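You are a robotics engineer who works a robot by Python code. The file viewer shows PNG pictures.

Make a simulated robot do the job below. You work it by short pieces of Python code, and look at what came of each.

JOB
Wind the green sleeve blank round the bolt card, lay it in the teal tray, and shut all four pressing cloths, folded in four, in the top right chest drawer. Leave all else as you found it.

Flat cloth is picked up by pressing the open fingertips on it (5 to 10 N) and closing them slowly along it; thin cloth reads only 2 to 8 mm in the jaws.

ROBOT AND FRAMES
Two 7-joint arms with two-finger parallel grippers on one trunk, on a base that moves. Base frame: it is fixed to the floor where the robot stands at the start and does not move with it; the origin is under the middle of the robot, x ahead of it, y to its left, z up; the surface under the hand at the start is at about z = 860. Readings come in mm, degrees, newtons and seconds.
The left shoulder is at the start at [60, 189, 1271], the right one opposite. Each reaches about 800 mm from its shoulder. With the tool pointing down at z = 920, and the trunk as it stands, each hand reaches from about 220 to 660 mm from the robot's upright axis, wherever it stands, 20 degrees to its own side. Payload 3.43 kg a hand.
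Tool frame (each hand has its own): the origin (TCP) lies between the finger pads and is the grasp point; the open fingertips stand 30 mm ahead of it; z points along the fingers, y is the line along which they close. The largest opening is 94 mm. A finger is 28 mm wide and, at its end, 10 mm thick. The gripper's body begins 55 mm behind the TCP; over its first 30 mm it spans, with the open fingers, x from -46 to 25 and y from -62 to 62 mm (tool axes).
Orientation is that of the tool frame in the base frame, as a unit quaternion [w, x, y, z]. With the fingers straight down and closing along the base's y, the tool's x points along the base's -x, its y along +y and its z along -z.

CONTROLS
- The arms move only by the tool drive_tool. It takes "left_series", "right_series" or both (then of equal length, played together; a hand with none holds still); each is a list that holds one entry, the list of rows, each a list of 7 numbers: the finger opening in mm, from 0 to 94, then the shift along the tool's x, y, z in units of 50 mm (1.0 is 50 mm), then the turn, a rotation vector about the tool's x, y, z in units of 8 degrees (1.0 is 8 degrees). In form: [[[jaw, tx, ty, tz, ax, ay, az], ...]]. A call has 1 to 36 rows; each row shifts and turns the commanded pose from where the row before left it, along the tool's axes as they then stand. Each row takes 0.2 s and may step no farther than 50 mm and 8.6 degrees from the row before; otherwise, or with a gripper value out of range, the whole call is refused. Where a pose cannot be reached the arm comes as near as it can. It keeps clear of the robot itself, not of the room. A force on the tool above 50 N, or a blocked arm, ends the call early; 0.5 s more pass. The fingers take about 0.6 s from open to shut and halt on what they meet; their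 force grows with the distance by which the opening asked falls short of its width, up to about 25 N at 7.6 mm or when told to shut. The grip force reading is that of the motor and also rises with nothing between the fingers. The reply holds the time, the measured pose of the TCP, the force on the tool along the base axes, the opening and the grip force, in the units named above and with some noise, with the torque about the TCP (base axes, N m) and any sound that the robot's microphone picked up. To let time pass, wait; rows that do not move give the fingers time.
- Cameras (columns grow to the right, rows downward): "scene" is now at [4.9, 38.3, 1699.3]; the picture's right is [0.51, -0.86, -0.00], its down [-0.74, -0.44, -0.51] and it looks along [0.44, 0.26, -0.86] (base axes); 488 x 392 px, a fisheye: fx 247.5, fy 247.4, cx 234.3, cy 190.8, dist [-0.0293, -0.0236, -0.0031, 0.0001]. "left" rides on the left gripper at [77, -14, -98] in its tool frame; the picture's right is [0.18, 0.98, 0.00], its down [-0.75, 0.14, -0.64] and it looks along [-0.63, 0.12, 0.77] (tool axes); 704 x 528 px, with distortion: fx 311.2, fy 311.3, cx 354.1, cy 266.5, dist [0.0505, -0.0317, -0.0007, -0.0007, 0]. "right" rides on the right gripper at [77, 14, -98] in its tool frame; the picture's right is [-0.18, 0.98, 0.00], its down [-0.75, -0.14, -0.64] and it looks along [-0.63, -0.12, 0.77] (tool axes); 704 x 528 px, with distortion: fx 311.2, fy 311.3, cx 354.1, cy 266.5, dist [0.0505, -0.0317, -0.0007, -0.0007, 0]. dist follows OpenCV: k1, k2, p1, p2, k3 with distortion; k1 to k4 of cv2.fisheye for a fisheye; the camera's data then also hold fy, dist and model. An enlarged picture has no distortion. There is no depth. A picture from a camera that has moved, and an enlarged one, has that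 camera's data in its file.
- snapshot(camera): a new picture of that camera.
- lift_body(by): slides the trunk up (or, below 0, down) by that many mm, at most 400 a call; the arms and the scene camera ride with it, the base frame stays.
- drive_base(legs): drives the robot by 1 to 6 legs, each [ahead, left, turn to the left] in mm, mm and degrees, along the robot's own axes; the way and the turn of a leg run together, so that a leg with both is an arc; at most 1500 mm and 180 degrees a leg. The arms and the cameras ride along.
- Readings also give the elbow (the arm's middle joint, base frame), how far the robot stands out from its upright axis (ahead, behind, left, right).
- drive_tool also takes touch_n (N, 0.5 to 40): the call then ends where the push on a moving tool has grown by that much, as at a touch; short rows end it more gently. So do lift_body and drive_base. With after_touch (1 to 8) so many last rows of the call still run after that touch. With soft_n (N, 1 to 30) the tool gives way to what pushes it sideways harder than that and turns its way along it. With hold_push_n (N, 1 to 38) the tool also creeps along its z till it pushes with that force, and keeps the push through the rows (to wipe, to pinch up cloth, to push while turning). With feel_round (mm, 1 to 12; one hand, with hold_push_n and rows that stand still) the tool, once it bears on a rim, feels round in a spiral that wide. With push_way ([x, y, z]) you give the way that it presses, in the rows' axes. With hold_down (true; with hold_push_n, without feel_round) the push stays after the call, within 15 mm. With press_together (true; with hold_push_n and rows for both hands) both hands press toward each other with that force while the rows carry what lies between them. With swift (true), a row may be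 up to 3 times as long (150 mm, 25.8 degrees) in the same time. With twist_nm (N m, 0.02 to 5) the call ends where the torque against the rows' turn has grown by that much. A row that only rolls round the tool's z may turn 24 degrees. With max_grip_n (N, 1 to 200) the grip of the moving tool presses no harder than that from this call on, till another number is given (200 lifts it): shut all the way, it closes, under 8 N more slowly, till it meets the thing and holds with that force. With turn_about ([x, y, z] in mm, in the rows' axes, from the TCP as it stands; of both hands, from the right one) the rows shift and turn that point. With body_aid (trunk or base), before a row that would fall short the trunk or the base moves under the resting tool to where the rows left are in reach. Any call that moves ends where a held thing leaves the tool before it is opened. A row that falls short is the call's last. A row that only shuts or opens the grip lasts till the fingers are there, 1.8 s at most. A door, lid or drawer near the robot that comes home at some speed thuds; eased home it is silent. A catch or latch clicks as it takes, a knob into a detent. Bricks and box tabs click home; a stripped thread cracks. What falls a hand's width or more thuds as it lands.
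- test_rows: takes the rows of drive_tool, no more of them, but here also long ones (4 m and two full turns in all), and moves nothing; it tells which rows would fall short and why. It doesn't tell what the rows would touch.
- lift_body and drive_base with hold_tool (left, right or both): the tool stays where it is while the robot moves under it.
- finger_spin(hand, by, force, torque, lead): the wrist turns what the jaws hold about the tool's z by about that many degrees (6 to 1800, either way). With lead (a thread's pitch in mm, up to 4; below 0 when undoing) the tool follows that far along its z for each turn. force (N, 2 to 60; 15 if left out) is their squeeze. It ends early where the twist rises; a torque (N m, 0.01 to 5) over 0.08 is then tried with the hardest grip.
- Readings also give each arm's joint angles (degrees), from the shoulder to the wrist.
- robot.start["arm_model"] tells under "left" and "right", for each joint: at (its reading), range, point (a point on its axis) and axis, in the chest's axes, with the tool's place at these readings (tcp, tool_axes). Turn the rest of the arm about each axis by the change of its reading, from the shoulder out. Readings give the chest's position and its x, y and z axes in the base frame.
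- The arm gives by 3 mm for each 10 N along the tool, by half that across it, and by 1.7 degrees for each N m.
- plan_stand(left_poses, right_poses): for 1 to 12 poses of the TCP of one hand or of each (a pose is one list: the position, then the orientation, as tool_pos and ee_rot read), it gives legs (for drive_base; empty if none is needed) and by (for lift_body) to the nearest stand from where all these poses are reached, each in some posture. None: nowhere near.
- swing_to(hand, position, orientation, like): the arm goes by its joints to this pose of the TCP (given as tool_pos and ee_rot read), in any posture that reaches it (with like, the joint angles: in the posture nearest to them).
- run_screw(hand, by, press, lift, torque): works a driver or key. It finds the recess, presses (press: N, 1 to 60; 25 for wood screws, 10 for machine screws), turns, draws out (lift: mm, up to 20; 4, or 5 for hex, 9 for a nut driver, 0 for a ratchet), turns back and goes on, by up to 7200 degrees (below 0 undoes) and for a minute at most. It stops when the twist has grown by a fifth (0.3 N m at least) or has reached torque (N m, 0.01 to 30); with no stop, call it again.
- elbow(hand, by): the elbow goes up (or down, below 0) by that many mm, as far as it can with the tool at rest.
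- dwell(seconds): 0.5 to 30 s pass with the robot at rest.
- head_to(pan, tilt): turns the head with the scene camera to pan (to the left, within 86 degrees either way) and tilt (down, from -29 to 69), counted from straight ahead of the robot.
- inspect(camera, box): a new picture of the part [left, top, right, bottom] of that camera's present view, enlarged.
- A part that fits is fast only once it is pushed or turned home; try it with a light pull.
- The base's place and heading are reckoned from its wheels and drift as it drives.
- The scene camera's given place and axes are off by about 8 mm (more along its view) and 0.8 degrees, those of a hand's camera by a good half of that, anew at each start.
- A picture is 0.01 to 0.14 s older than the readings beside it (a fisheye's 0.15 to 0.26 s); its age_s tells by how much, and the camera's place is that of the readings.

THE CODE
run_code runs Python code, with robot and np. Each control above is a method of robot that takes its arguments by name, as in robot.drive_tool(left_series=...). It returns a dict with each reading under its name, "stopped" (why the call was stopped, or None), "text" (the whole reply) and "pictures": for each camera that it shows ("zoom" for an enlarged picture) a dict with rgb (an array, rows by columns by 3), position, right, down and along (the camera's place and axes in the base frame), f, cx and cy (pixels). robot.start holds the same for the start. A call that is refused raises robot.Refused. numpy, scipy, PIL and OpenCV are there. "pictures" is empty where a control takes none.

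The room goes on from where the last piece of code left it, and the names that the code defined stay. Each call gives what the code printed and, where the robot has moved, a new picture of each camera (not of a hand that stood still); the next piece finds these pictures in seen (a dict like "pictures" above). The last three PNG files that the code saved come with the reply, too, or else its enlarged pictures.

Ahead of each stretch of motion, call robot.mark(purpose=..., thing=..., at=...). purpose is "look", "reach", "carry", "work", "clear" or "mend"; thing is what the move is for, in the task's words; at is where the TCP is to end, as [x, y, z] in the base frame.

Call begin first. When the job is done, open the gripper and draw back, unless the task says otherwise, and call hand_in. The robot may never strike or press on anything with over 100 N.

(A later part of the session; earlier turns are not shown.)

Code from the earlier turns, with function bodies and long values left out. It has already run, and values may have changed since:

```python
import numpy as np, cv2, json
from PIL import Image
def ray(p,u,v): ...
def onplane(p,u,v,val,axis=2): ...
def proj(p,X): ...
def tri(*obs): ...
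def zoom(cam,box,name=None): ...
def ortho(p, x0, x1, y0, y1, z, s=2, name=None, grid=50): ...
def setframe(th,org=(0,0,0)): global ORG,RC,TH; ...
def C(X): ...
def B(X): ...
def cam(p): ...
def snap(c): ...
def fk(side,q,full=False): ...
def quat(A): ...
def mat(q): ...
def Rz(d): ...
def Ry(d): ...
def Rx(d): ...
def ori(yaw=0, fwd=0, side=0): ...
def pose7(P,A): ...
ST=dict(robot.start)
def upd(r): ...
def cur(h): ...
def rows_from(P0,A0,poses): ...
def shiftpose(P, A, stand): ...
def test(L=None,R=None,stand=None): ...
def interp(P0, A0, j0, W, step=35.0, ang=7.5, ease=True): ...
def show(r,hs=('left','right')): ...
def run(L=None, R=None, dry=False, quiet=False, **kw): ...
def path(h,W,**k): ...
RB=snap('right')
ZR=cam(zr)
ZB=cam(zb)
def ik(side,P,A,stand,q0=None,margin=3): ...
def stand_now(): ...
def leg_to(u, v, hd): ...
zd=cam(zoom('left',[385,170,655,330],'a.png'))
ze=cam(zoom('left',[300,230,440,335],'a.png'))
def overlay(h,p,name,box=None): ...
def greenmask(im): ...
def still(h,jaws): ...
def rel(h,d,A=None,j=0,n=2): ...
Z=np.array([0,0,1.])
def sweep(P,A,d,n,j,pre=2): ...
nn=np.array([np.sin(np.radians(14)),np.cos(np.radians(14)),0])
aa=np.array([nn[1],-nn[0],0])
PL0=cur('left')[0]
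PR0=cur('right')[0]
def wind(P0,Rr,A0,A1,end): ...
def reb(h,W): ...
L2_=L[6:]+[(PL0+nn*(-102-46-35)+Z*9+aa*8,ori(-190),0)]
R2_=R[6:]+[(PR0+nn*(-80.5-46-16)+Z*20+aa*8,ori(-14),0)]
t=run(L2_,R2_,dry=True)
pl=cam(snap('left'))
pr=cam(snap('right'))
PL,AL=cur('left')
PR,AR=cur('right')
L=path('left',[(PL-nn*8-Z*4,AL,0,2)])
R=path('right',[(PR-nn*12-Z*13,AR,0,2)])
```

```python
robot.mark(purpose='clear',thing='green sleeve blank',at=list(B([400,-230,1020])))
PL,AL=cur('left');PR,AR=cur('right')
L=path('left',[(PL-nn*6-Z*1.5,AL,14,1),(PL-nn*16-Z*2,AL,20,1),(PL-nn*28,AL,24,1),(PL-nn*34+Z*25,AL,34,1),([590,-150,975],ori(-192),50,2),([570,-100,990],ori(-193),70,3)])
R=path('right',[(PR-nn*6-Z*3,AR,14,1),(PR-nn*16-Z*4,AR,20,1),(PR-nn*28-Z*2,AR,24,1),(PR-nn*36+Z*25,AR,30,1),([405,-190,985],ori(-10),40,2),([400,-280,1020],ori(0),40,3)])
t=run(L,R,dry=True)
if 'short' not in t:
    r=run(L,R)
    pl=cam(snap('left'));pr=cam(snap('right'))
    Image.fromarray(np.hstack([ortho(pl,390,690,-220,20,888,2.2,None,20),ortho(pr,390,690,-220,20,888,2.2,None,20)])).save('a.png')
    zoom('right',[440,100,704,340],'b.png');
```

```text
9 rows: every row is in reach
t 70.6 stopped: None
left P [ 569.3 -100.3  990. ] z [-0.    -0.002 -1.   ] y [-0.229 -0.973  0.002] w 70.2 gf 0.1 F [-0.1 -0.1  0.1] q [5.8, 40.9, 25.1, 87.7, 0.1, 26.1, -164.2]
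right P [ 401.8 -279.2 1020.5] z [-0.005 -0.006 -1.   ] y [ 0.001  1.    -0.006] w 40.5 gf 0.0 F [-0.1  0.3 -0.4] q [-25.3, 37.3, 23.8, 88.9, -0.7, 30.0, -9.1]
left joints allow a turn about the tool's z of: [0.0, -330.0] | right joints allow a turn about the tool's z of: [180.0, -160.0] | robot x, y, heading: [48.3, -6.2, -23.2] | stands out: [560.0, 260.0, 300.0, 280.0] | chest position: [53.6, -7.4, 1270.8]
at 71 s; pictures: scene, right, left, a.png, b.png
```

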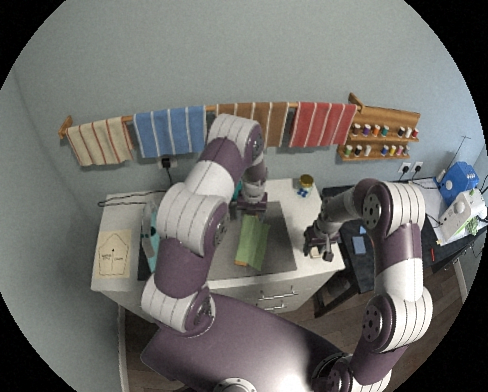

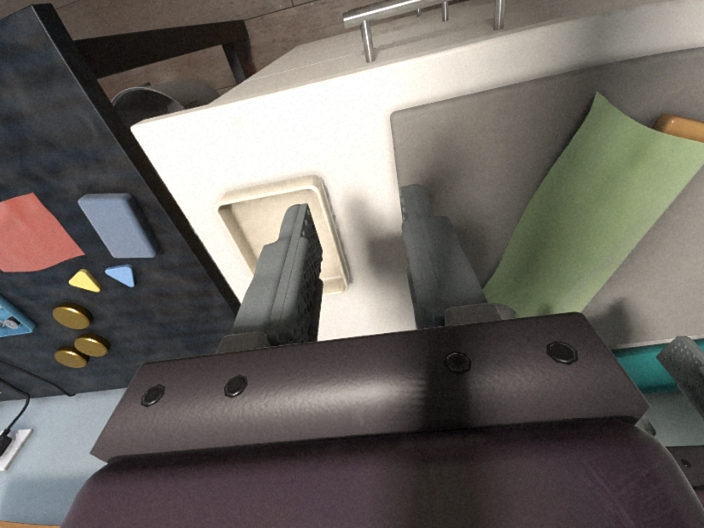

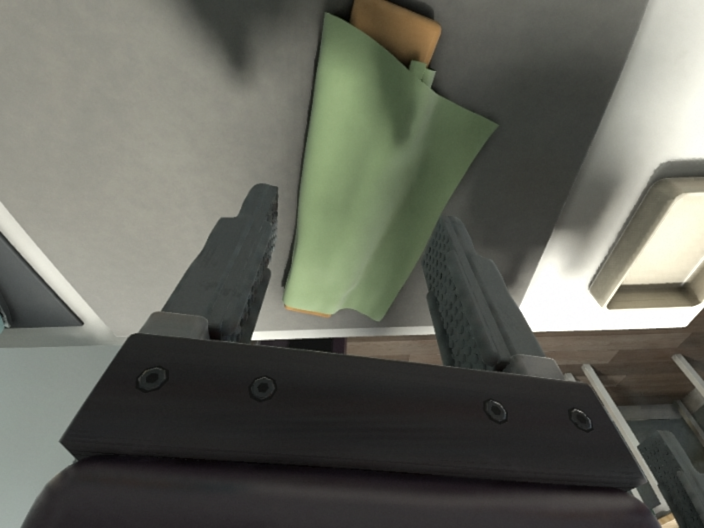

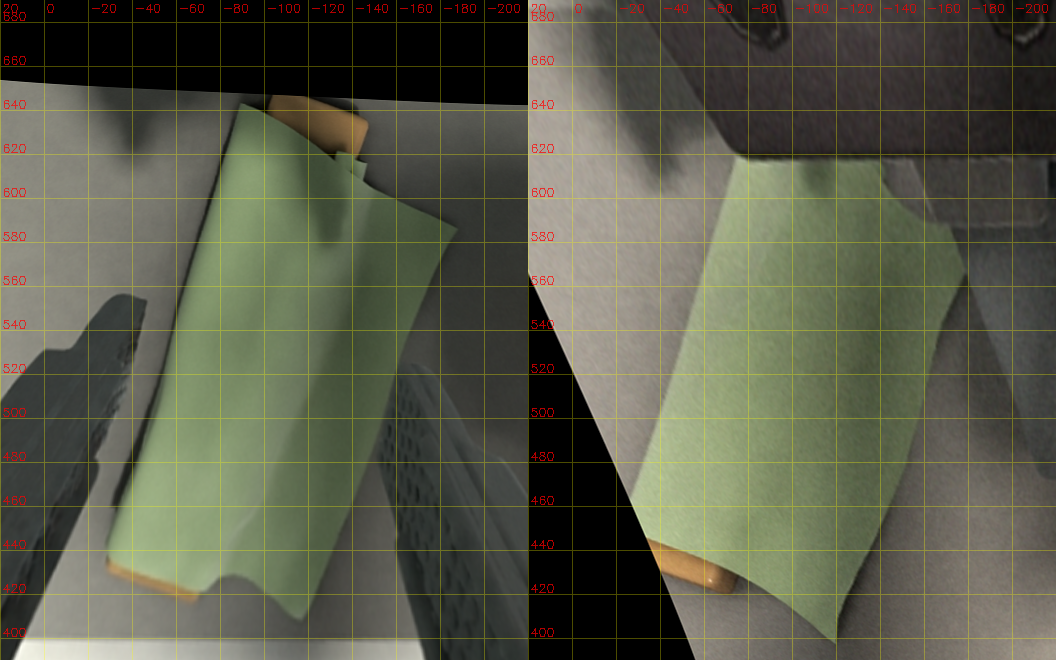

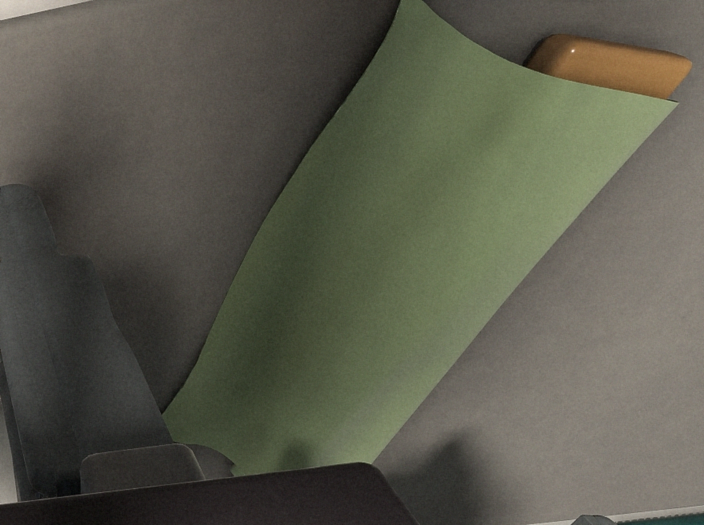

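```python
print(tri((zd,86,443),(ze,584,455)),tri((zd,24,317),(ze,55,445)))
robot.mark(purpose='reach',thing='wrapped bolt card',at=list(B([532,-89,909])))
AG=ori(-199)
L=path('left',[([534,-89,940],AG,68,3),([532,-89,912],AG,68,3)])
t=run(L,dry=True)
if 'short' not in t:
    r=run(L)
    r=run(path('left',[([532,-89,903],AG,68,4)]),touch_n=2)
```

```text
(array([ 833.3, -100.6,  882. ]), [0.0, 0.0]) (array([ 727.3, -101.1,  880. ]), [1.5, 1.5])
6 rows: every row is in reach
t 72.8 stopped: None
left P [533.  -89.1 912.7] z [-0.006 -0.    -1.   ] y [-0.318 -0.948  0.002] w 67.2 gf 0.1 F [-0.2  0.1  0.1] q [4.7, 47.9, 31.2, 87.2, 0.4, 13.8, -168.6]
left joints allow a turn about the tool's z of: [0.0, -340.0] | robot x, y, heading: [48.3, -6.2, -23.2] | stands out: [530.0, 260.0, 280.0, 280.0] | chest position: [53.4, -7.5, 1270.8]
t 74.3 stopped: stopped in row 4 (left hand): the force on the tool changed by as much as was asked; the commanded pose now lies on the row's line, as far along as the tool got
left P [532.4 -89.2 905.7] z [ 0.002 -0.001 -1.   ] y [-0.327 -0.945 -0.   ] w 67.2 gf 0.2 F [-0.1  0.4  1. ] q [4.6, 48.9, 31.6, 86.6, -0.1, 12.7, -168.5]
left joints allow a turn about the tool's z of: [0.0, -340.0] | robot x, y, heading: [48.3, -6.2, -23.2] | stands out: [530.0, 260.0, 280.0, 280.0] | chest position: [53.3, -7.5, 1270.8] | stopped in row 4 (left hand): the force on the tool changed by as much as was asked; the commanded pose now lies on the row's line, as far along as the tool got
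at 74 s; pictures: scene, left
```

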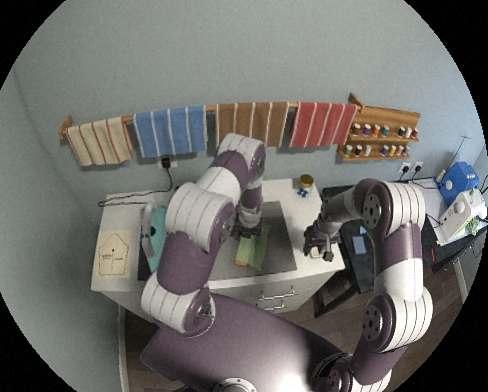

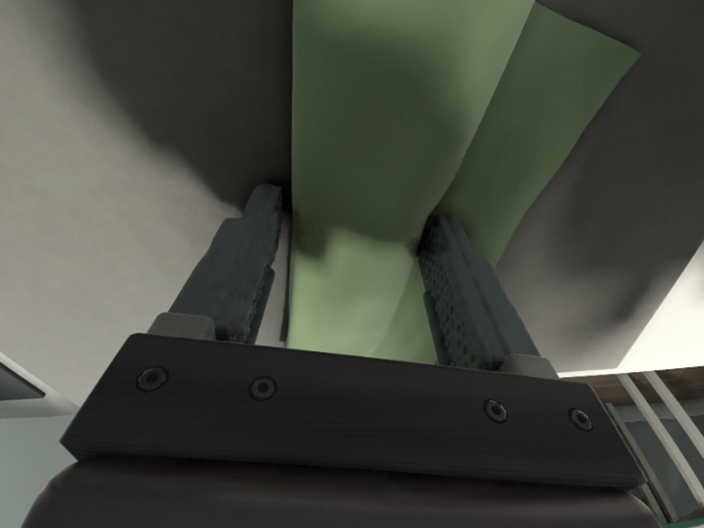

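```python
P,A=cur('left')
r=run([(P+Z*2.5,A,62),(P+Z*2.5,A,56),(P+Z*2.5,A,0)],max_grip_n=16)
if 42<ST['left_width']<56:
    robot.mark(purpose='carry',thing='wrapped bolt card',at=list(B([780,46,903])))
    L=path('left',[(P+Z*25,A,0,2),([545,-75,965],ori(-190),0,3),([610,-20,975],ori(-135,2),0,8)])
    t=run(L,dry=True)
    if 'short' not in t:
        r=run(L)
        zoom('right',[500,100,704,340],'b.png');zoom('scene',[200,180,300,270],'a.png')
```

```text
t 75.7 stopped: None
left P [532.2 -89.  908.1] z [ 0.003  0.003 -1.   ] y [-0.327 -0.945 -0.004] w 47.8 gf 14.5 F [-0.  -0.1  0.6] q [4.4, 48.5, 31.5, 86.9, -1.1, 12.9, -167.4]
left joints allow a turn about the tool's z of: [0.0, -340.0] | robot x, y, heading: [48.3, -6.2, -23.2] | stands out: [530.0, 260.0, 280.0, 280.0] | chest position: [53.4, -7.5, 1270.8]
13 rows: every row is in reach
t 79.0 stopped: None
left P [610.2 -19.3 974.9] z [ 0.037  0.003 -0.999] y [ 0.706 -0.707  0.024] w 47.8 gf 14.8 F [-0.1  0.1 -0.2] q [17.9, 42.4, 26.8, 86.0, -1.9, 22.6, -116.0]
left joints allow a turn about the tool's z of: [50.0, -280.0] | robot x, y, heading: [48.3, -6.2, -23.2] | stands out: [510.0, 260.0, 420.0, 280.0] | chest position: [53.4, -7.3, 1270.8]
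at 80 s; pictures: scene, left, b.png, a.png
```

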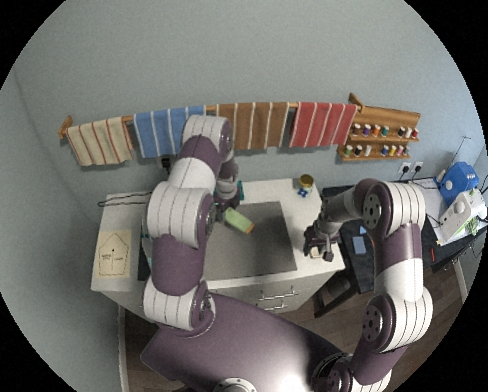

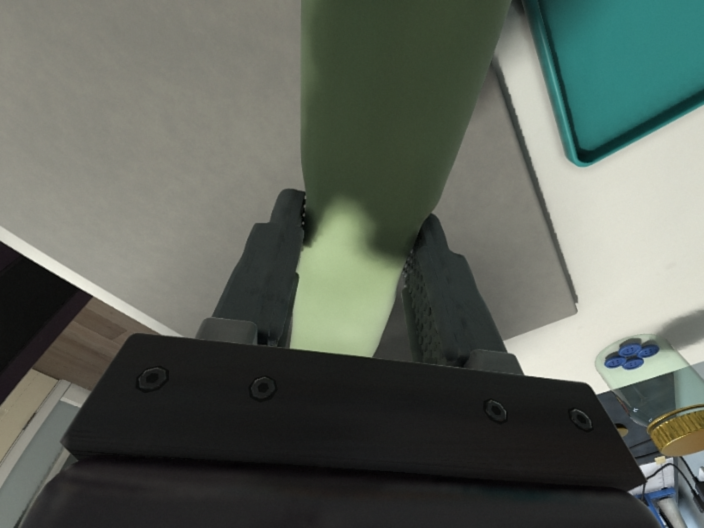

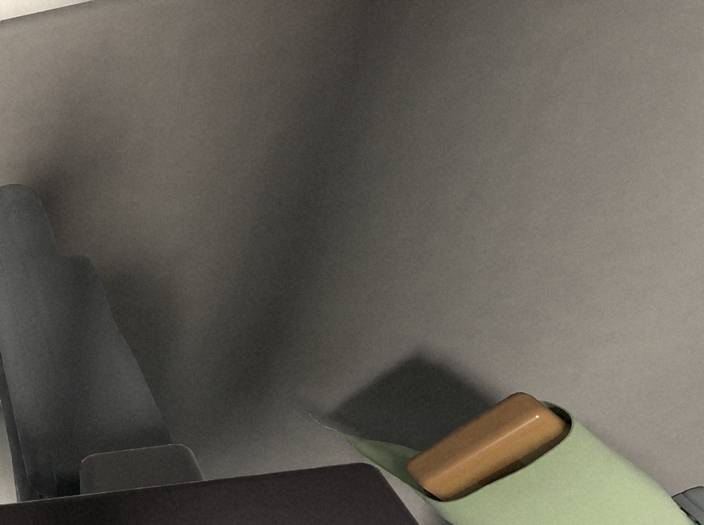

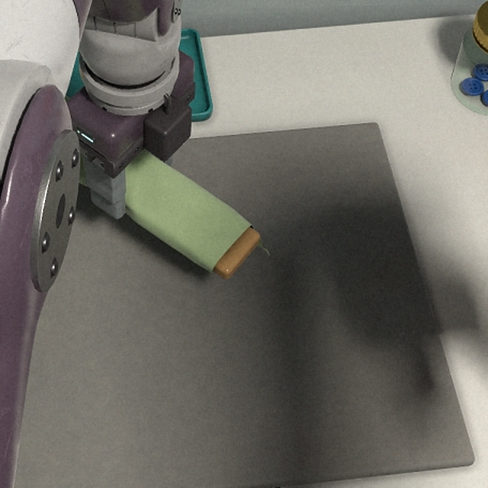

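```python
AT=ori(-89.5,5.5)
L=path('left',[([650,40,958],ori(-92,4),0,6),([675,46,938],AT,0,2),([705,46,924],AT,0,2),([735,46,920],AT,0,2),([762,46,919],AT,0,2),([778,46,907],AT,0,3)])
t=run(L,dry=True)
print(test([([762,46,919],AT),([782,46,900],AT)]))
if 'short' not in t:
    r=run(L)
    zoom('scene',[195,165,265,220],'a.png')
```

```text
17 rows: every row is in reach
every row is in reach
t 84.0 stopped: None
left P [778.3  45.6 906.9] z [ 0.096 -0.001 -0.995] y [0.995 0.009 0.096] w 47.8 gf 14.5 F [ 0.1  0.2 -0.1] q [29.1, 85.2, 4.6, 37.7, -0.7, 46.9, -83.2]
left joints allow a turn about the tool's z of: [90.0, -250.0] | robot x, y, heading: [48.3, -6.2, -23.2] | stands out: [610.0, 260.0, 540.0, 270.0] | chest position: [54.1, -6.6, 1270.9]
at 84 s; pictures: scene, left, a.png
```

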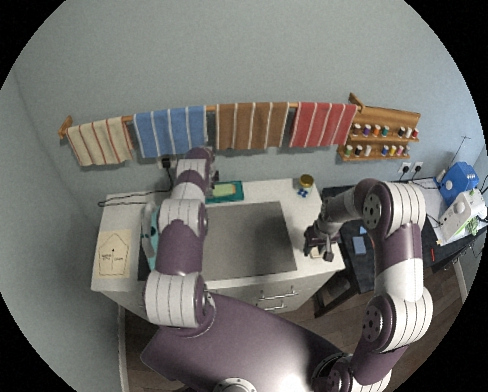

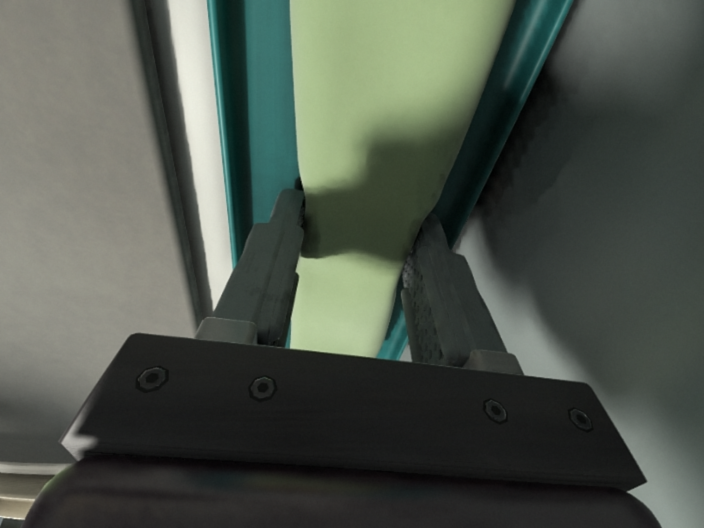

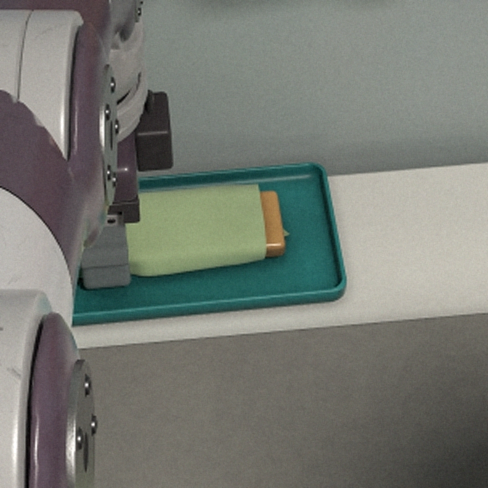

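```python
r=run(path('left',[([780,46,896],ori(-89.5,4.5),0,5)]),touch_n=2)
P,A=cur('left')
robot.mark(purpose='clear',thing='wrapped bolt card',at=list(B([560,120,1050])))
L=path('left',[(P,A,58,1),(P+[-1,0,24],A,58,2),([745,46,945],ori(-89.5,9),60,2),([680,60,985],ori(-85,10),60,2)])
t=run(L,dry=True)
if r['stopped'] and 'short' not in t:
    r=run(L,max_grip_n=200)
    zoom('scene',[180,165,260,220],'a.png')
```

```text
t 85.3 stopped: stopped in row 4 (left hand): the force on the tool changed by as much as was asked; the commanded pose now lies on the row's line, as far along as the tool got
left P [777.8  46.4 903.4] z [ 0.085 -0.    -0.996] y [0.996 0.009 0.085] w 47.8 gf 14.6 F [-0.1  0.   0.2] q [29.3, 87.0, 3.6, 36.0, -0.5, 48.4, -83.4]
left joints allow a turn about the tool's z of: [90.0, -250.0] | robot x, y, heading: [48.3, -6.2, -23.2] | stands out: [610.0, 260.0, 540.0, 270.0] | chest position: [54.1, -6.6, 1270.9] | stopped in row 4 (left hand): the force on the tool changed by as much as was asked; the commanded pose now lies on the row's line, as far along as the tool got
7 rows: every row is in reach
t 87.6 stopped: None
left P [680.1  59.8 984.1] z [ 0.178 -0.003 -0.984] y [0.981 0.086 0.177] w 60.8 gf 0.0 F [0.  0.2 0. ] q [29.5, 44.4, 26.1, 79.5, -2.6, 19.6, -77.2]
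left joints allow a turn about the tool's z of: [90.0, -250.0] | robot x, y, heading: [48.3, -6.2, -23.2] | stands out: [520.0, 260.0, 490.0, 270.0] | chest position: [53.8, -6.7, 1270.9]
at 88 s; pictures: scene, left, a.png
```

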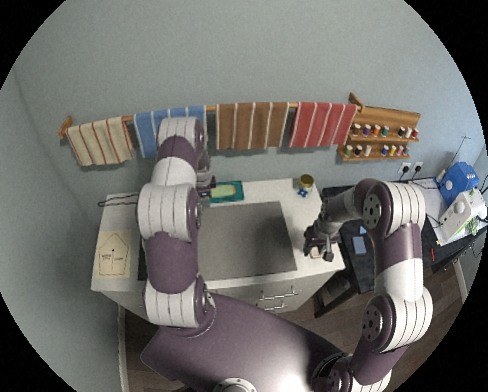

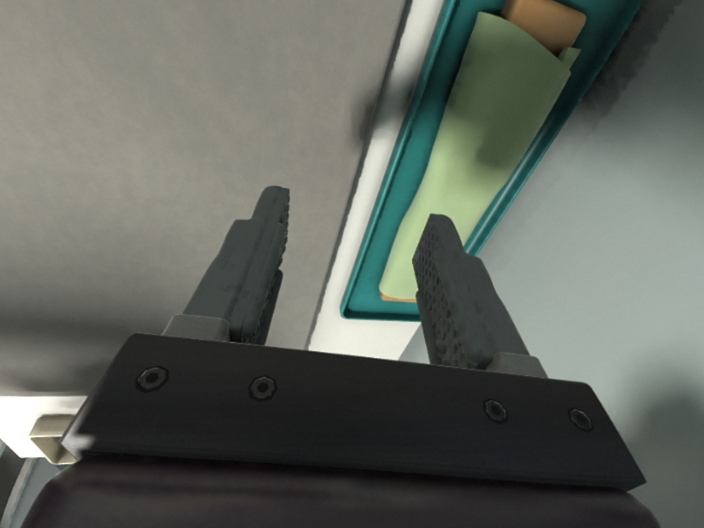

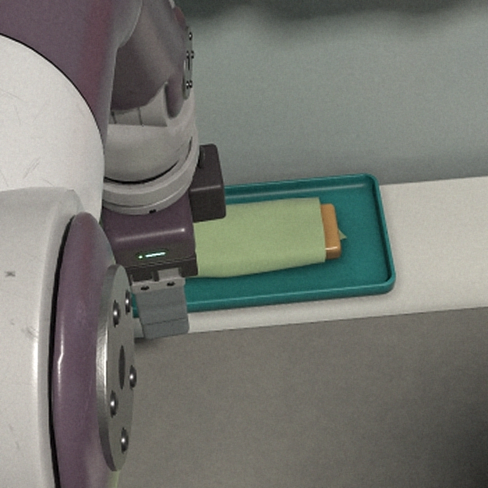

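```python
print(stand_now())
for stand in [stand_now(),(-60,-16,-35,1271),(-150,0,0,1271),(-230,0,0,1271),(-230,0,0,1180)]:
    for pit in (45,60):
        A=ori(90,pit)
        R=[([300,-230,960],ori(60,20)),([270,-194,790],A),([322,-194,732],A),([230,-194,732],A),([130,-194,732],A),([40,-194,732],A)]
        print(stand,pit,test(None,R,stand))
```

```text
(np.float64(46.0), np.float64(-16.1), np.float64(-35.2), 1270.9)
(np.float64(46.0), np.float64(-16.1), np.float64(-35.2), 1270.9) 45 right hand would fall short: row 4, 5, 6 (row 4: the arm would meet the robot's body; short by 69.0 mm and 0.0 degrees; no clear posture reaches the last pose from here; it does with the base 0.0 mm ahead and 100.0 to the left; it does with the tool turned by [5.0, 12.0, 8.0] degrees about the base axes; with body_aid the robot looks for a place from which the rows are in reach)
(np.float64(46.0), np.float64(-16.1), np.float64(-35.2), 1270.9) 60 right hand would fall short: row 2, 4, 5, 6 (row 2: the arm would meet the robot's body; short by 29.0 mm and 8.0 degrees; no clear posture reaches the last pose from here; it does with the base 0.0 mm ahead and 100.0 to the left; it does with the tool turned by [7.0, 2.0, 13.0] degrees about the base axes; with body_aid the robot looks for a place from which the rows are in reach)
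(-60, -16, -35, 1271) 45 right hand would fall short: row 5, 6 (row 5: the arm would meet the robot's body; short by 63.0 mm and 0.0 degrees; another posture of the arm reaches the last pose; with body_aid the robot looks for a place from which the rows are in reach)
(-60, -16, -35, 1271) 60 right hand would fall short: row 4, 5, 6 (row 4: the arm would meet the robot's body; short by 12.0 mm and 0.0 degrees; the last pose is in reach with the trunk moved by -50.0 mm; with body_aid the robot looks for a place from which the rows are in reach)
(-150, 0, 0, 1271) 45 right hand would fall short: row 6 (row 6: the arm would meet the robot's body; short by 51.0 mm and 0.0 degrees; the last pose is in reach with the trunk moved by -50.0 mm; with body_aid the robot looks for a place from which the rows are in reach)
(-150, 0, 0, 1271) 60 right hand would fall short: row 5, 6 (row 5: the arm would meet the robot's body; short by 50.0 mm and 0.0 degrees; no clear posture reaches the last pose from here; it does with the base 0.0 mm ahead and 100.0 to the left; it does with the tool turned by [-7.0, 3.0, -13.0] degrees about the base axes; with body_aid the robot looks for a place from which the rows are in reach)
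(-230, 0, 0, 1271) 45 every row is in reach
(-230, 0, 0, 1271) 60 every row is in reach
(-230, 0, 0, 1180) 45 every row is in reach
(-230, 0, 0, 1180) 60 every row is in reach
at 88 s; pictures: scene
```

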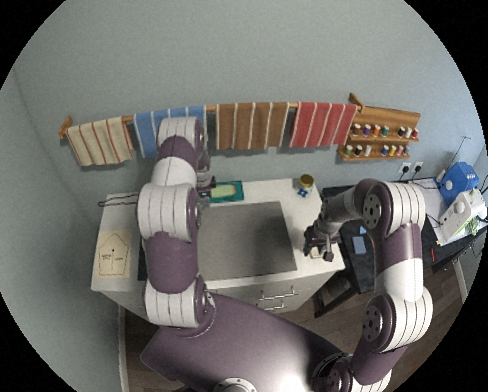

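```python
def leg_to(u,v,hd):
    u0,v0,h0,_=stand_now();th=hd-h0;d=Rz(-h0-th/2)@np.array([u-u0,v-v0,0])
    s=np.sinc(np.radians(th/2)/np.pi);return [float(d[0]/s),float(d[1]/s),float(th)]
print('back wall',onplane(cam(RB),640,292,0).round(),onplane(cam(RB),700,268,0).round())
robot.mark(purpose='clear',thing='teal tray',at=list(B([490,-50,1160])))
L=path('left',[([500,-45,1160],Rz(-35)@ori(-90,15),50)],step=40)
t=run(L,dry=True)
if 'short' not in t:
    r=run(L)
    robot.mark(purpose='reach',thing='top right chest drawer',at=list(B([322,-194,732])))
    r=upd(robot.drive_base(legs=[leg_to(-235,-30,0)]));show(r);print(stand_now())
    r=upd(robot.head_to(pan=-10,tilt=55))
```

```text
back wall [-1522.  -157.     0.] [-1604.  -410.     0.]
7 rows: every row is in reach
t 90.2 stopped: None
left P [ 499.9  -45.4 1161. ] z [ 0.211 -0.141 -0.967] y [ 0.792 -0.556  0.254] w 51.8 gf 0.1 F [ 0.4  0.4 -0.1] q [9.6, -3.1, 28.3, 119.0, 5.9, 21.3, -104.8]
left joints allow a turn about the tool's z of: [60.0, -280.0] | robot x, y, heading: [48.3, -6.2, -23.2] | stands out: [490.0, 260.0, 340.0, 280.0] | chest position: [51.5, -7.4, 1270.9]
t 92.7 stopped: None
left P [ 149.6  204.5 1162.1] z [ 0.254  0.002 -0.967] y [0.967 0.005 0.254] w 51.8 gf 0.0 F [ 0.1 -0.   0.2] q [9.8, -3.3, 28.2, 119.0, 6.4, 21.6, -105.4]
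right P [ 204.   -44.1 1021.2] z [-0.001 -0.006 -1.   ] y [-0.576  0.817 -0.005] w 40.5 gf 0.0 F [ 0.1 -0.3  0.1] q [-25.2, 37.4, 23.8, 88.9, -0.7, 30.1, -9.2]
robot x, y, heading: [-223.1, -82.0, 12.2] | stands out: [490.0, 250.0, 340.0, 280.0] | chest position: [-221.7, -81.5, 1271.0]
(np.float64(-235.3), np.float64(-33.8), np.float64(0.2), 1271.0)
at 94 s; pictures: scene, right, left
```

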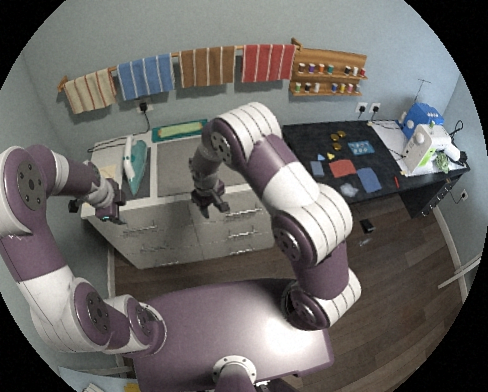

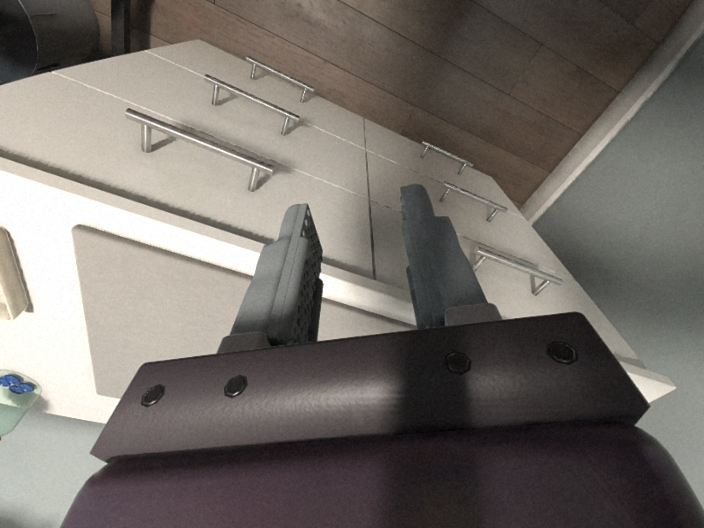

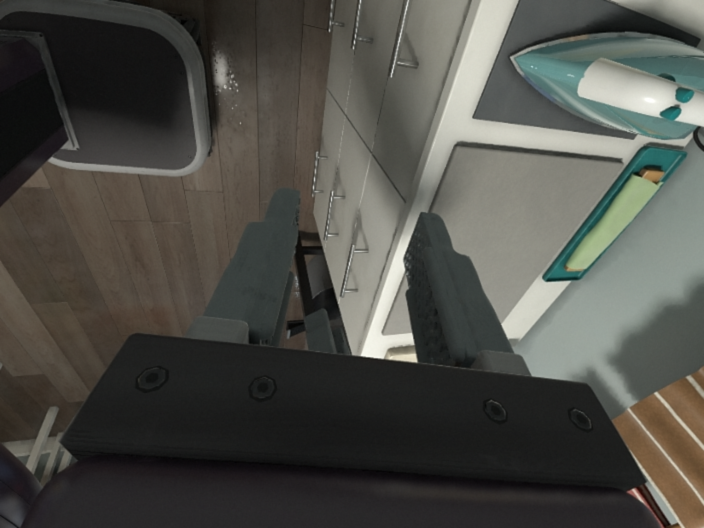

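```python
pl=cam(snap('left'));pr=cam(snap('right'))
print(tri((pr,127,113),(pl,341,295)),tri((pr,275,171),(pl,355,243)))
zh=cam(zoom('right',[110,90,300,200],'a.png'))
zs3=cam(zoom('scene',[190,180,280,265],'b.png'))
zs4=cam(zoom('scene',[150,110,220,150],'c.png'))
print(tri((pr,127,113),(ZR,84,410),(ZB,308,14)),tri((pr,275,171),(ZR,492,212),(ZB,190,224)))
print('mat corner',onplane(pr,72,226,876),onplane(pl,457,142,876),onplane(pl,622,160,876))
```

```text
(array([ 321.4, -264.3,  742. ]), [3.2, 3.2]) (array([ 321.2, -101. ,  742.5]), [0.9, 0.9])
(array([ 335.4, -277. ,  721.7]), [0.9, 1.3, 1.6]) (array([ 331.6, -106.4,  718.8]), [3.9, 3.2, 3.1])
mat corner [ 382.08952686 -243.22352172  876.        ] [377.57506106 167.67352666 876.        ] [694.82218225 168.29995077 876.        ]
at 94 s; pictures: a.png, b.png, c.png
```

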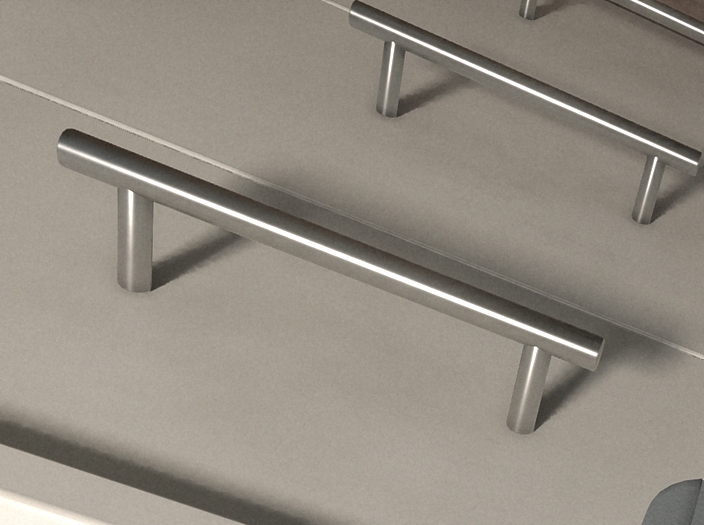

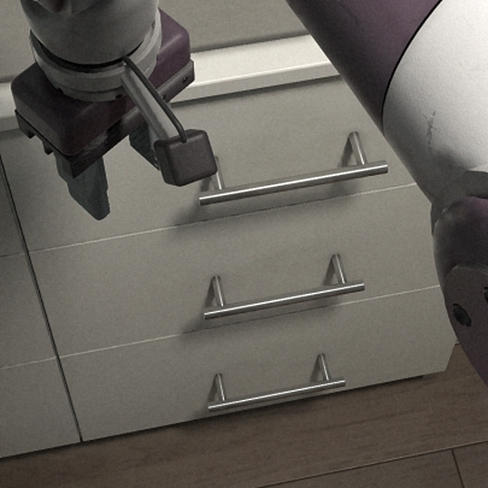

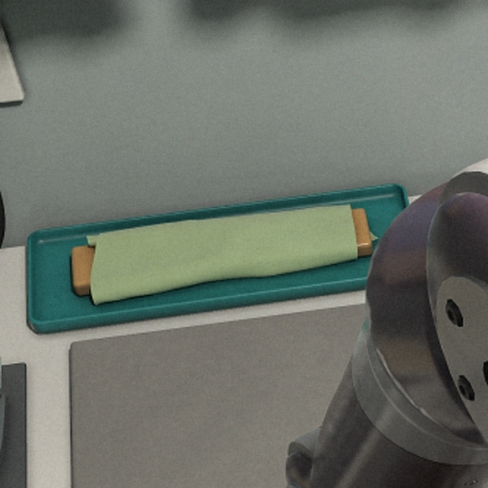

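```python
AH=ori(90,55)
R=path('right',[([225,-150,880],ori(65,28),36,5),([262,-186,775],AH,36,6)])
t=run(R=R,dry=True)
if 'short' not in t:
    r=run(R=R)
    pr2=cam(snap('right'))
    zh2=cam(zoom('right',[180,40,480,300],'a.png'))
```

```text
11 rows: right hand would fall short: row 11 (row 11: joint 3, 4, 5 at its end (1 is at the shoulder); short by 20.0 mm and 6.0 degrees; another posture of the arm reaches the last pose; with body_aid the robot looks for a place from which the rows are in reach)
at 94 s; pictures: scene
```

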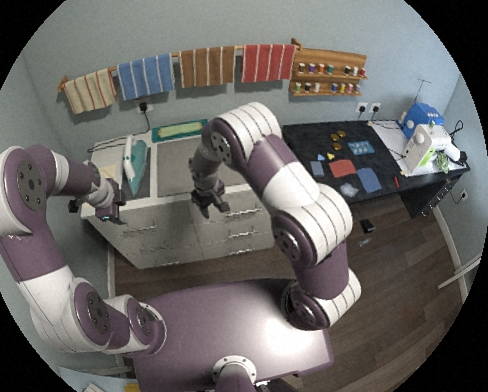

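```python
def inplane(h,P,yaw,pit,stand=None):
    # tool pitched in the plane of the arm that reaches P; yaw is the final yaw in the chest frame
    u,v,hd,zc=stand or stand_now()
    sh=np.array([u,v,0])+Rz(hd)@np.array([58,189 if h=='left' else -189,0])
    a=np.degrees(np.arctan2(P[1]-sh[1],P[0]-sh[0]))
    return Rz(a)@ori(yaw-a,pit)
W=[([215,-120,930],inplane('right',[215,-120],55,14),36,4),([240,-180,830],inplane('right',[240,-180],80,42),36,5),([262,-195,775],AH,36,3)]
R=path('right',W)
t=run(R=R,dry=True)
if 'short' not in t:
    r=run(R=R)
    pr2=cam(snap('right'))
    zh2=cam(zoom('right',[180,40,480,300],'a.png'))
```

```text
12 rows: right hand would fall short: row 8, 9 (row 8: joint 3, 5 at its end (1 is at the shoulder); short by 20.0 mm and 6.0 degrees; another posture of the arm reaches the last pose; with body_aid the robot looks for a place from which the rows are in reach)
at 94 s; pictures: scene
```

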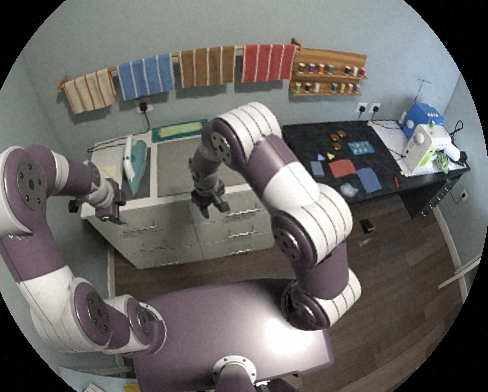

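```python
def body_pts(h,q,stand):
    u,v,hd,zc=stand;M=Rz(hd);o=np.array([u,v,zc])
    T,A,pts,_=fk(h,q,True)
    loc=np.array([[x,y,z] for x in(-14,14) for y in(-45,45) for z in(30,)]+[[x,y,z] for x in(-46,25) for y in(-62,62) for z in(-55,-110)]+[[100,y,z] for y in(-35,35) for z in(-75,-120)])
    return (np.vstack([T+loc@A.T,pts[3:]])@M.T)+o,M@T+o
def swing_check(h,P,A,q0=None):
    st=stand_now();qa=np.array(ST[h+'_joint angles'])
    q,e,ea=ik(h,P,A,st,qa if q0 is None else q0)
    print('goal q',q.round(),round(e,1),round(ea,1))
    for s in np.linspace(0,1,7):
        pts,T=body_pts(h,qa+(q-qa)*s,st);print(T.round(),'max u',pts[:,0].max().round(),'min z',pts[:,2].min().round(),'v',pts[:16,1].min().round(),pts[:16,1].max().round())
    return q
q=swing_check('right',[262,-195,775],AH,[-8,75,30,70,0,-50,-80])
```

```text
goal q [ -6.  87.  35.  66.   5. -63. -89.] 0.0 0.0
[ 202.  -45. 1023.] max u 275.0 min z 992.0 v -131.0 33.0
[239. -54. 965.] max u 307.0 min z 931.0 v -156.0 19.0
[268. -71. 912.] max u 325.0 min z 872.0 v -183.0 -3.0
[286. -96. 866.] max u 341.0 min z 819.0 v -213.0 -32.0
[ 291. -127.  827.] max u 347.0 min z 775.0 v -244.0 -68.0
[ 284. -161.  796.] max u 338.0 min z 742.0 v -272.0 -107.0
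[ 262. -195.  775.] max u 312.0 min z 721.0 v -295.0 -149.0
at 94 s; pictures: none, as the robot has not moved
```

```python
G=[232,-195,795]
q=swing_check('right',G,AH,[-8,75,30,70,0,-50,-80])
def swing(h,P,A,q):
    r=upd(robot.swing_to(hand=h,position=[float(x) for x in B(P)],orientation=[float(x) for x in quat(RC@A)],like=[float(x) for x in q]));show(r,[h]);return r
r=swing('right',G,AH,q)
pr2=cam(snap('right'))
```

```text
goal q [ -6.  81.  40.  73.   6. -69. -88.] 0.0 0.0
[ 202.  -45. 1023.] max u 275.0 min z 992.0 v -131.0 33.0
[233. -55. 965.] max u 300.0 min z 930.0 v -157.0 18.0
[256. -73. 913.] max u 313.0 min z 873.0 v -186.0 -5.0
[268. -99. 870.] max u 323.0 min z 823.0 v -216.0 -35.0
[ 268. -129.  835.] max u 324.0 min z 783.0 v -246.0 -70.0
[ 256. -162.  810.] max u 310.0 min z 755.0 v -274.0 -108.0
[ 232. -195.  795.] max u 282.0 min z 741.0 v -295.0 -149.0
t 96.5 stopped: None
right P [ 231.4 -195.2  795. ] z [ 0.818 -0.002 -0.575] y [-0.575  0.004 -0.818] w 40.5 gf 0.0 F [-1.5 -3.7  0.5] q [-6.5, 79.3, 44.0, 70.7, 6.1, -68.9, -88.1]
robot x, y, heading: [-223.1, -82.1, 12.2] | stands out: [500.0, 250.0, 340.0, 270.0] | chest position: [-220.8, -81.6, 1270.6]
at 96 s; pictures: scene, right
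```

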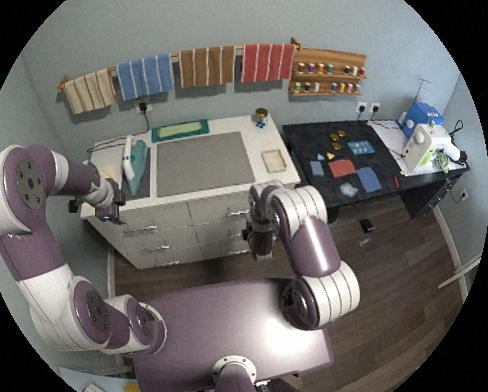

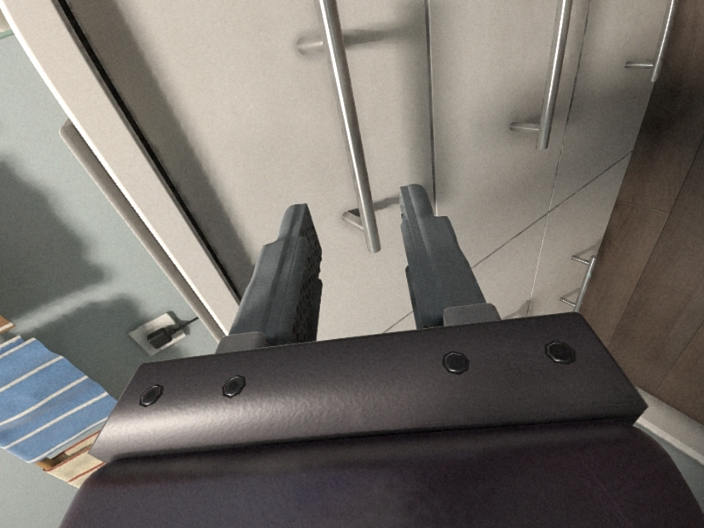

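```python
def toolproj(h,p,loc):
    P,A=cur(h);return proj(p,[P+A@np.array(l,float) for l in loc])
pl=cam(snap('left'))
w=ST['right_width']/2+1;print('right pred',toolproj('right',pr2,[(9,-w,30),(9,w,30),(9,0,30)]))
w=ST['left_width']/2+1;print('left pred',toolproj('left',pl,[(9,-w,30),(9,w,30),(9,0,30)]))
def fix(h,p):
    q=cam(p)
    if h=='right': q['position']=q['position']-2.2*q['right']+2.9*q['down']
    return q
def fixc(q):
    q=dict(q);q['position']=q['position']-2.2*q['right']+2.9*q['down'];return q
def hs(h): return fix(h,snap(h))
def hz(h,box,name=None): return fix(h,zoom(h,box,name))
zz=hz('right',[320,180,420,270],'a.png')
print('bar end',tri((fixc(zh),601,355),(fixc(pr2),375,251)))
print('foot L',tri((fixc(zh),520,428),(fixc(pr2),346,217)))
print('foot R',tri((fixc(zh),134,287),(fixc(pr2),300,44)))
print('post top R',tri((fixc(zh),136,178),(fixc(pr2),334,42)))
```

```text
right pred [[304.02571836 209.39358852]
 [395.95167798 193.88277529]
 [349.18061713 201.8485693 ]]
left pred [[299.67953259 193.56475068]
 [414.93406078 213.04332038]
 [358.61304739 203.63484125]]
bar end (array([ 330.9, -104.6,  727.1]), [1.7, 1.7])
foot L (array([ 370.4, -124. ,  726.8]), [1.4, 1.4])
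foot R (array([ 375.3, -254.6,  726.4]), [0.4, 0.4])
post top R (array([ 337.8, -254.6,  724.2]), [1.2, 1.2])
at 96 s; pictures: a.png
```

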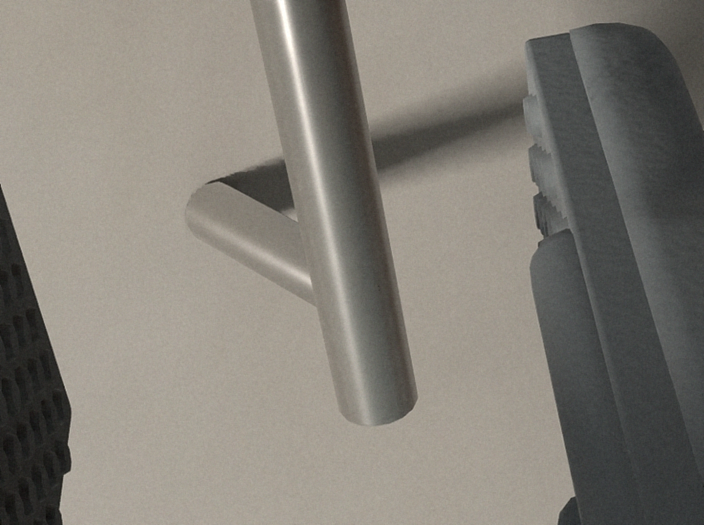

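```python
robot.mark(purpose='reach',thing='top right chest drawer',at=list(B([324,-190,732])))
R=path('right',[([290,-190,756],AH,34,3),([312,-190,741],AH,32,2)])
t=run(R=R,dry=True)
if 'short' not in t:
    r=run(R=R)
    r=run(R=path('right',[([324,-190,732.5],AH,32,3)]),touch_n=5)
    p=hz('right',[240,100,470,300]);overlay('right',p,'a.png')
```

```text
5 rows: every row is in reach
t 97.9 stopped: None
right P [ 312.6 -190.1  741. ] z [ 0.82   0.005 -0.573] y [-0.573 -0.004 -0.82 ] w 33.5 gf 0.1 F [-1.9 -3.8  0.2] q [-5.4, 98.0, 28.5, 49.3, 5.7, -50.9, -90.4]
right joints allow a turn about the tool's z of: [260.0, -80.0] | robot x, y, heading: [-223.1, -82.1, 12.2] | stands out: [580.0, 250.0, 340.0, 270.0] | chest position: [-220.3, -81.5, 1270.6]
t 98.8 stopped: None
right P [ 324.2 -190.2  732.5] z [ 0.819 -0.002 -0.573] y [-0.573  0.004 -0.819] w 33.5 gf 0.1 F [-2.1 -3.3 -0.1] q [-5.5, 101.8, 25.3, 45.4, 6.6, -47.6, -90.9]
right joints allow a turn about the tool's z of: [260.0, -80.0] | robot x, y, heading: [-223.1, -82.1, 12.2] | stands out: [590.0, 250.0, 340.0, 270.0] | chest position: [-220.3, -81.5, 1270.6]
at 99 s; pictures: scene, right, a.png
```

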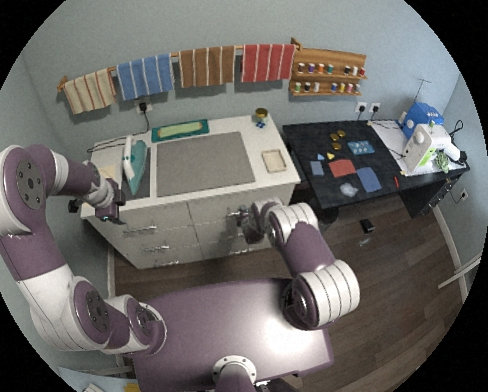

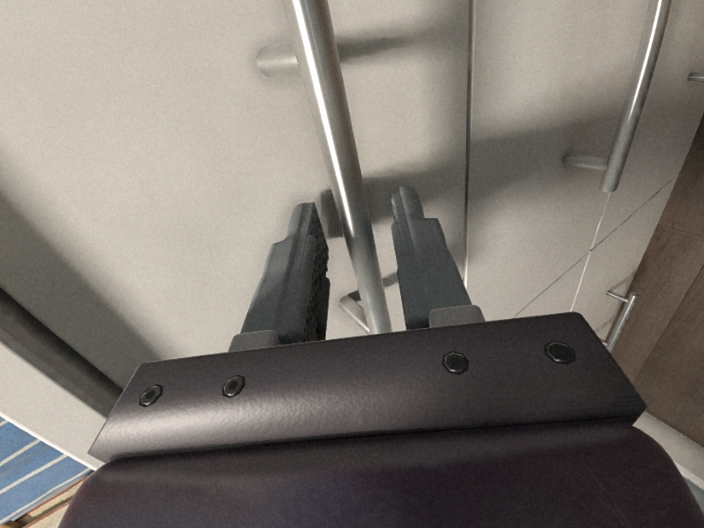

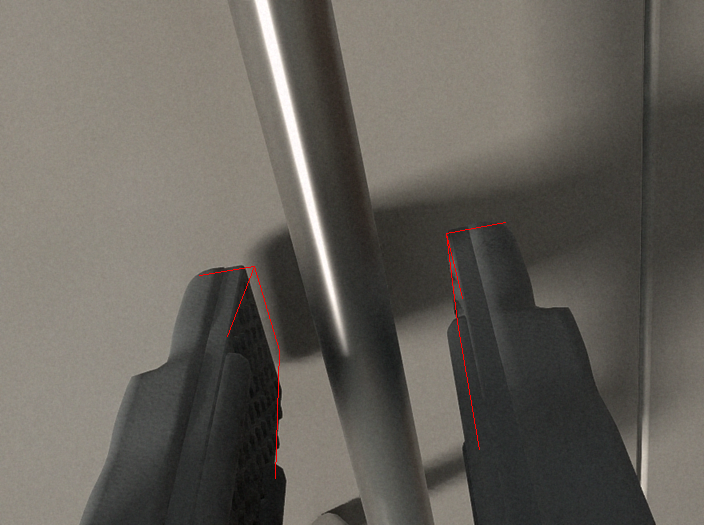

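```python
P,A=cur('right')
r=run(R=[(P,A,0)],max_grip_n=200)
if 8<ST['right_width']<16:
    robot.mark(purpose='work',thing='pull open the top right chest drawer',at=list(B([50,-190,732])))
    P,A=cur('right')
    ds=[3,8,16,28,44,62,82,102,122,142,160,175,186,192]
    r=run(R=[(P-np.array([d,0,0]),A,0) for d in ds],soft_n=9)
```

```text
t 99.9 stopped: None
right P [ 323.3 -190.   731.7] z [ 0.816 -0.004 -0.578] y [-0.578 -0.008 -0.816] w 11.8 gf 24.4 F [-5.1 -3.1 -0.1] q [-5.6, 101.8, 25.4, 45.5, 6.7, -47.6, -91.7]
right joints allow a turn about the tool's z of: [260.0, -80.0] | robot x, y, heading: [-223.1, -82.1, 12.2] | stands out: [590.0, 250.0, 340.0, 270.0] | chest position: [-220.2, -81.5, 1270.5]
t 103.2 stopped: None
right P [ 141.4 -193.9  729.9] z [ 0.832  0.005 -0.555] y [-0.555 -0.011 -0.832] w 11.8 gf 25.0 F [ 12.4 -12.4  -1.9] q [-11.1, 96.0, 47.7, 60.4, 9.3, -80.2, -86.0]
right joints allow a turn about the tool's z of: [260.0, -80.0] | robot x, y, heading: [-223.1, -82.0, 12.2] | stands out: [430.0, 250.0, 340.0, 270.0] | chest position: [-218.0, -82.6, 1270.7]
at 103 s; pictures: scene, right
```

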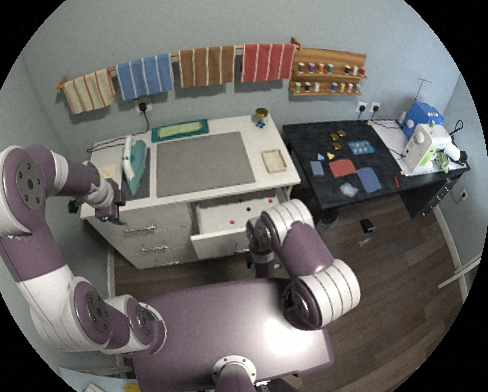

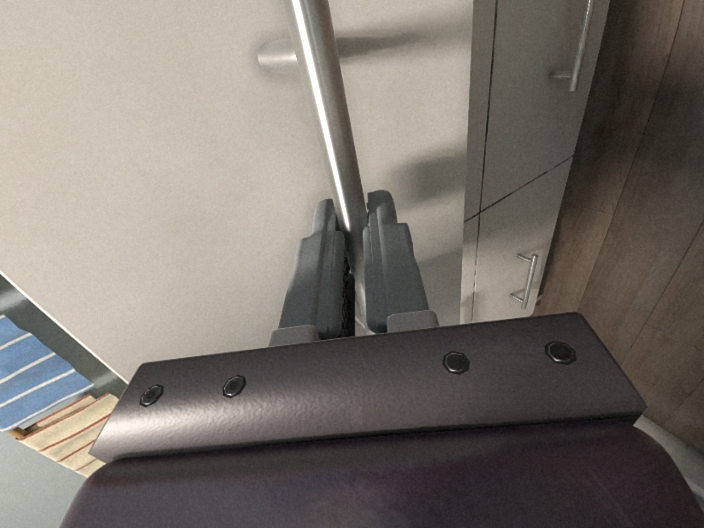

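```python
P,A=cur('right')
d=np.array([-1,-0.03,0])
R=[(P+d*s+np.array([0,-1.0,0]),A,0) for s in (3,12,24,36,48,60,72,84,96,106,114)]
t=run(R=R,dry=True)
zoom('scene',[180,180,300,270],'a.png');
```

```text
11 rows: right hand would fall short: row 10, 11 (row 10: the arm would meet the robot's body; short by 9.0 mm and 0.0 degrees; no clear posture reaches the last pose from here; it does with the base 0.0 mm ahead and 100.0 to the left; it does with the tool turned by [4.0, -15.0, 0.0] degrees about the base axes; with body_aid the robot looks for a place from which the rows are in reach)
at 103 s; pictures: scene, a.png
```

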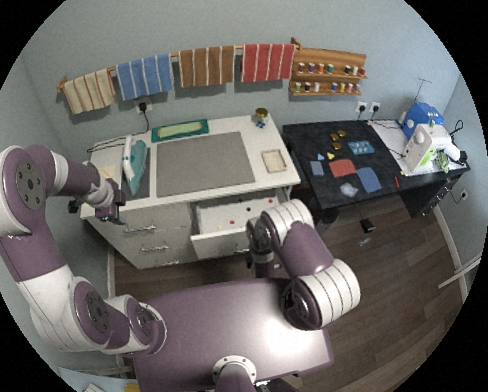

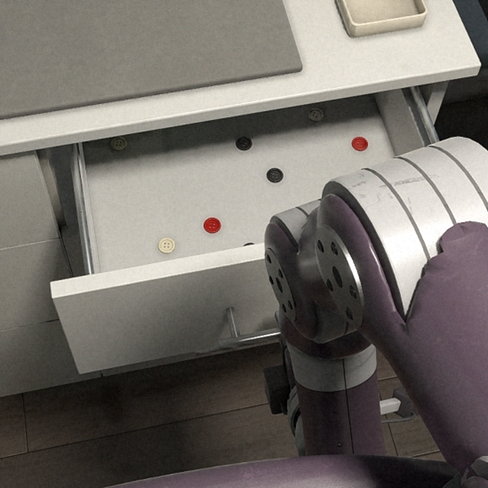

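```python
r=run(R=R[:9],touch_n=12,soft_n=9)
zoom('scene',[180,180,300,280],'a.png');
```

```text
t 105.9 stopped: stopped in row 6 (right hand): the force on the tool changed by as much as was asked; the commanded pose now lies on the row's line, as far along as the tool got
right P [  94.  -195.1  729.5] z [ 0.83   0.022 -0.557] y [-0.557 -0.012 -0.831] w 11.8 gf 25.2 F [-7.3 -4.6  0.4] q [-13.0, 97.9, 51.5, 61.0, 9.7, -86.1, -83.9]
right joints allow a turn about the tool's z of: [250.0, -80.0] | robot x, y, heading: [-223.5, -82.2, 12.1] | stands out: [430.0, 250.0, 340.0, 270.0] | chest position: [-222.8, -82.6, 1270.7] | stopped in row 6 (right hand): the force on the tool changed by as much as was asked; the commanded pose now lies on the row's line, as far along as the tool got
at 106 s; pictures: scene, right, a.png
```

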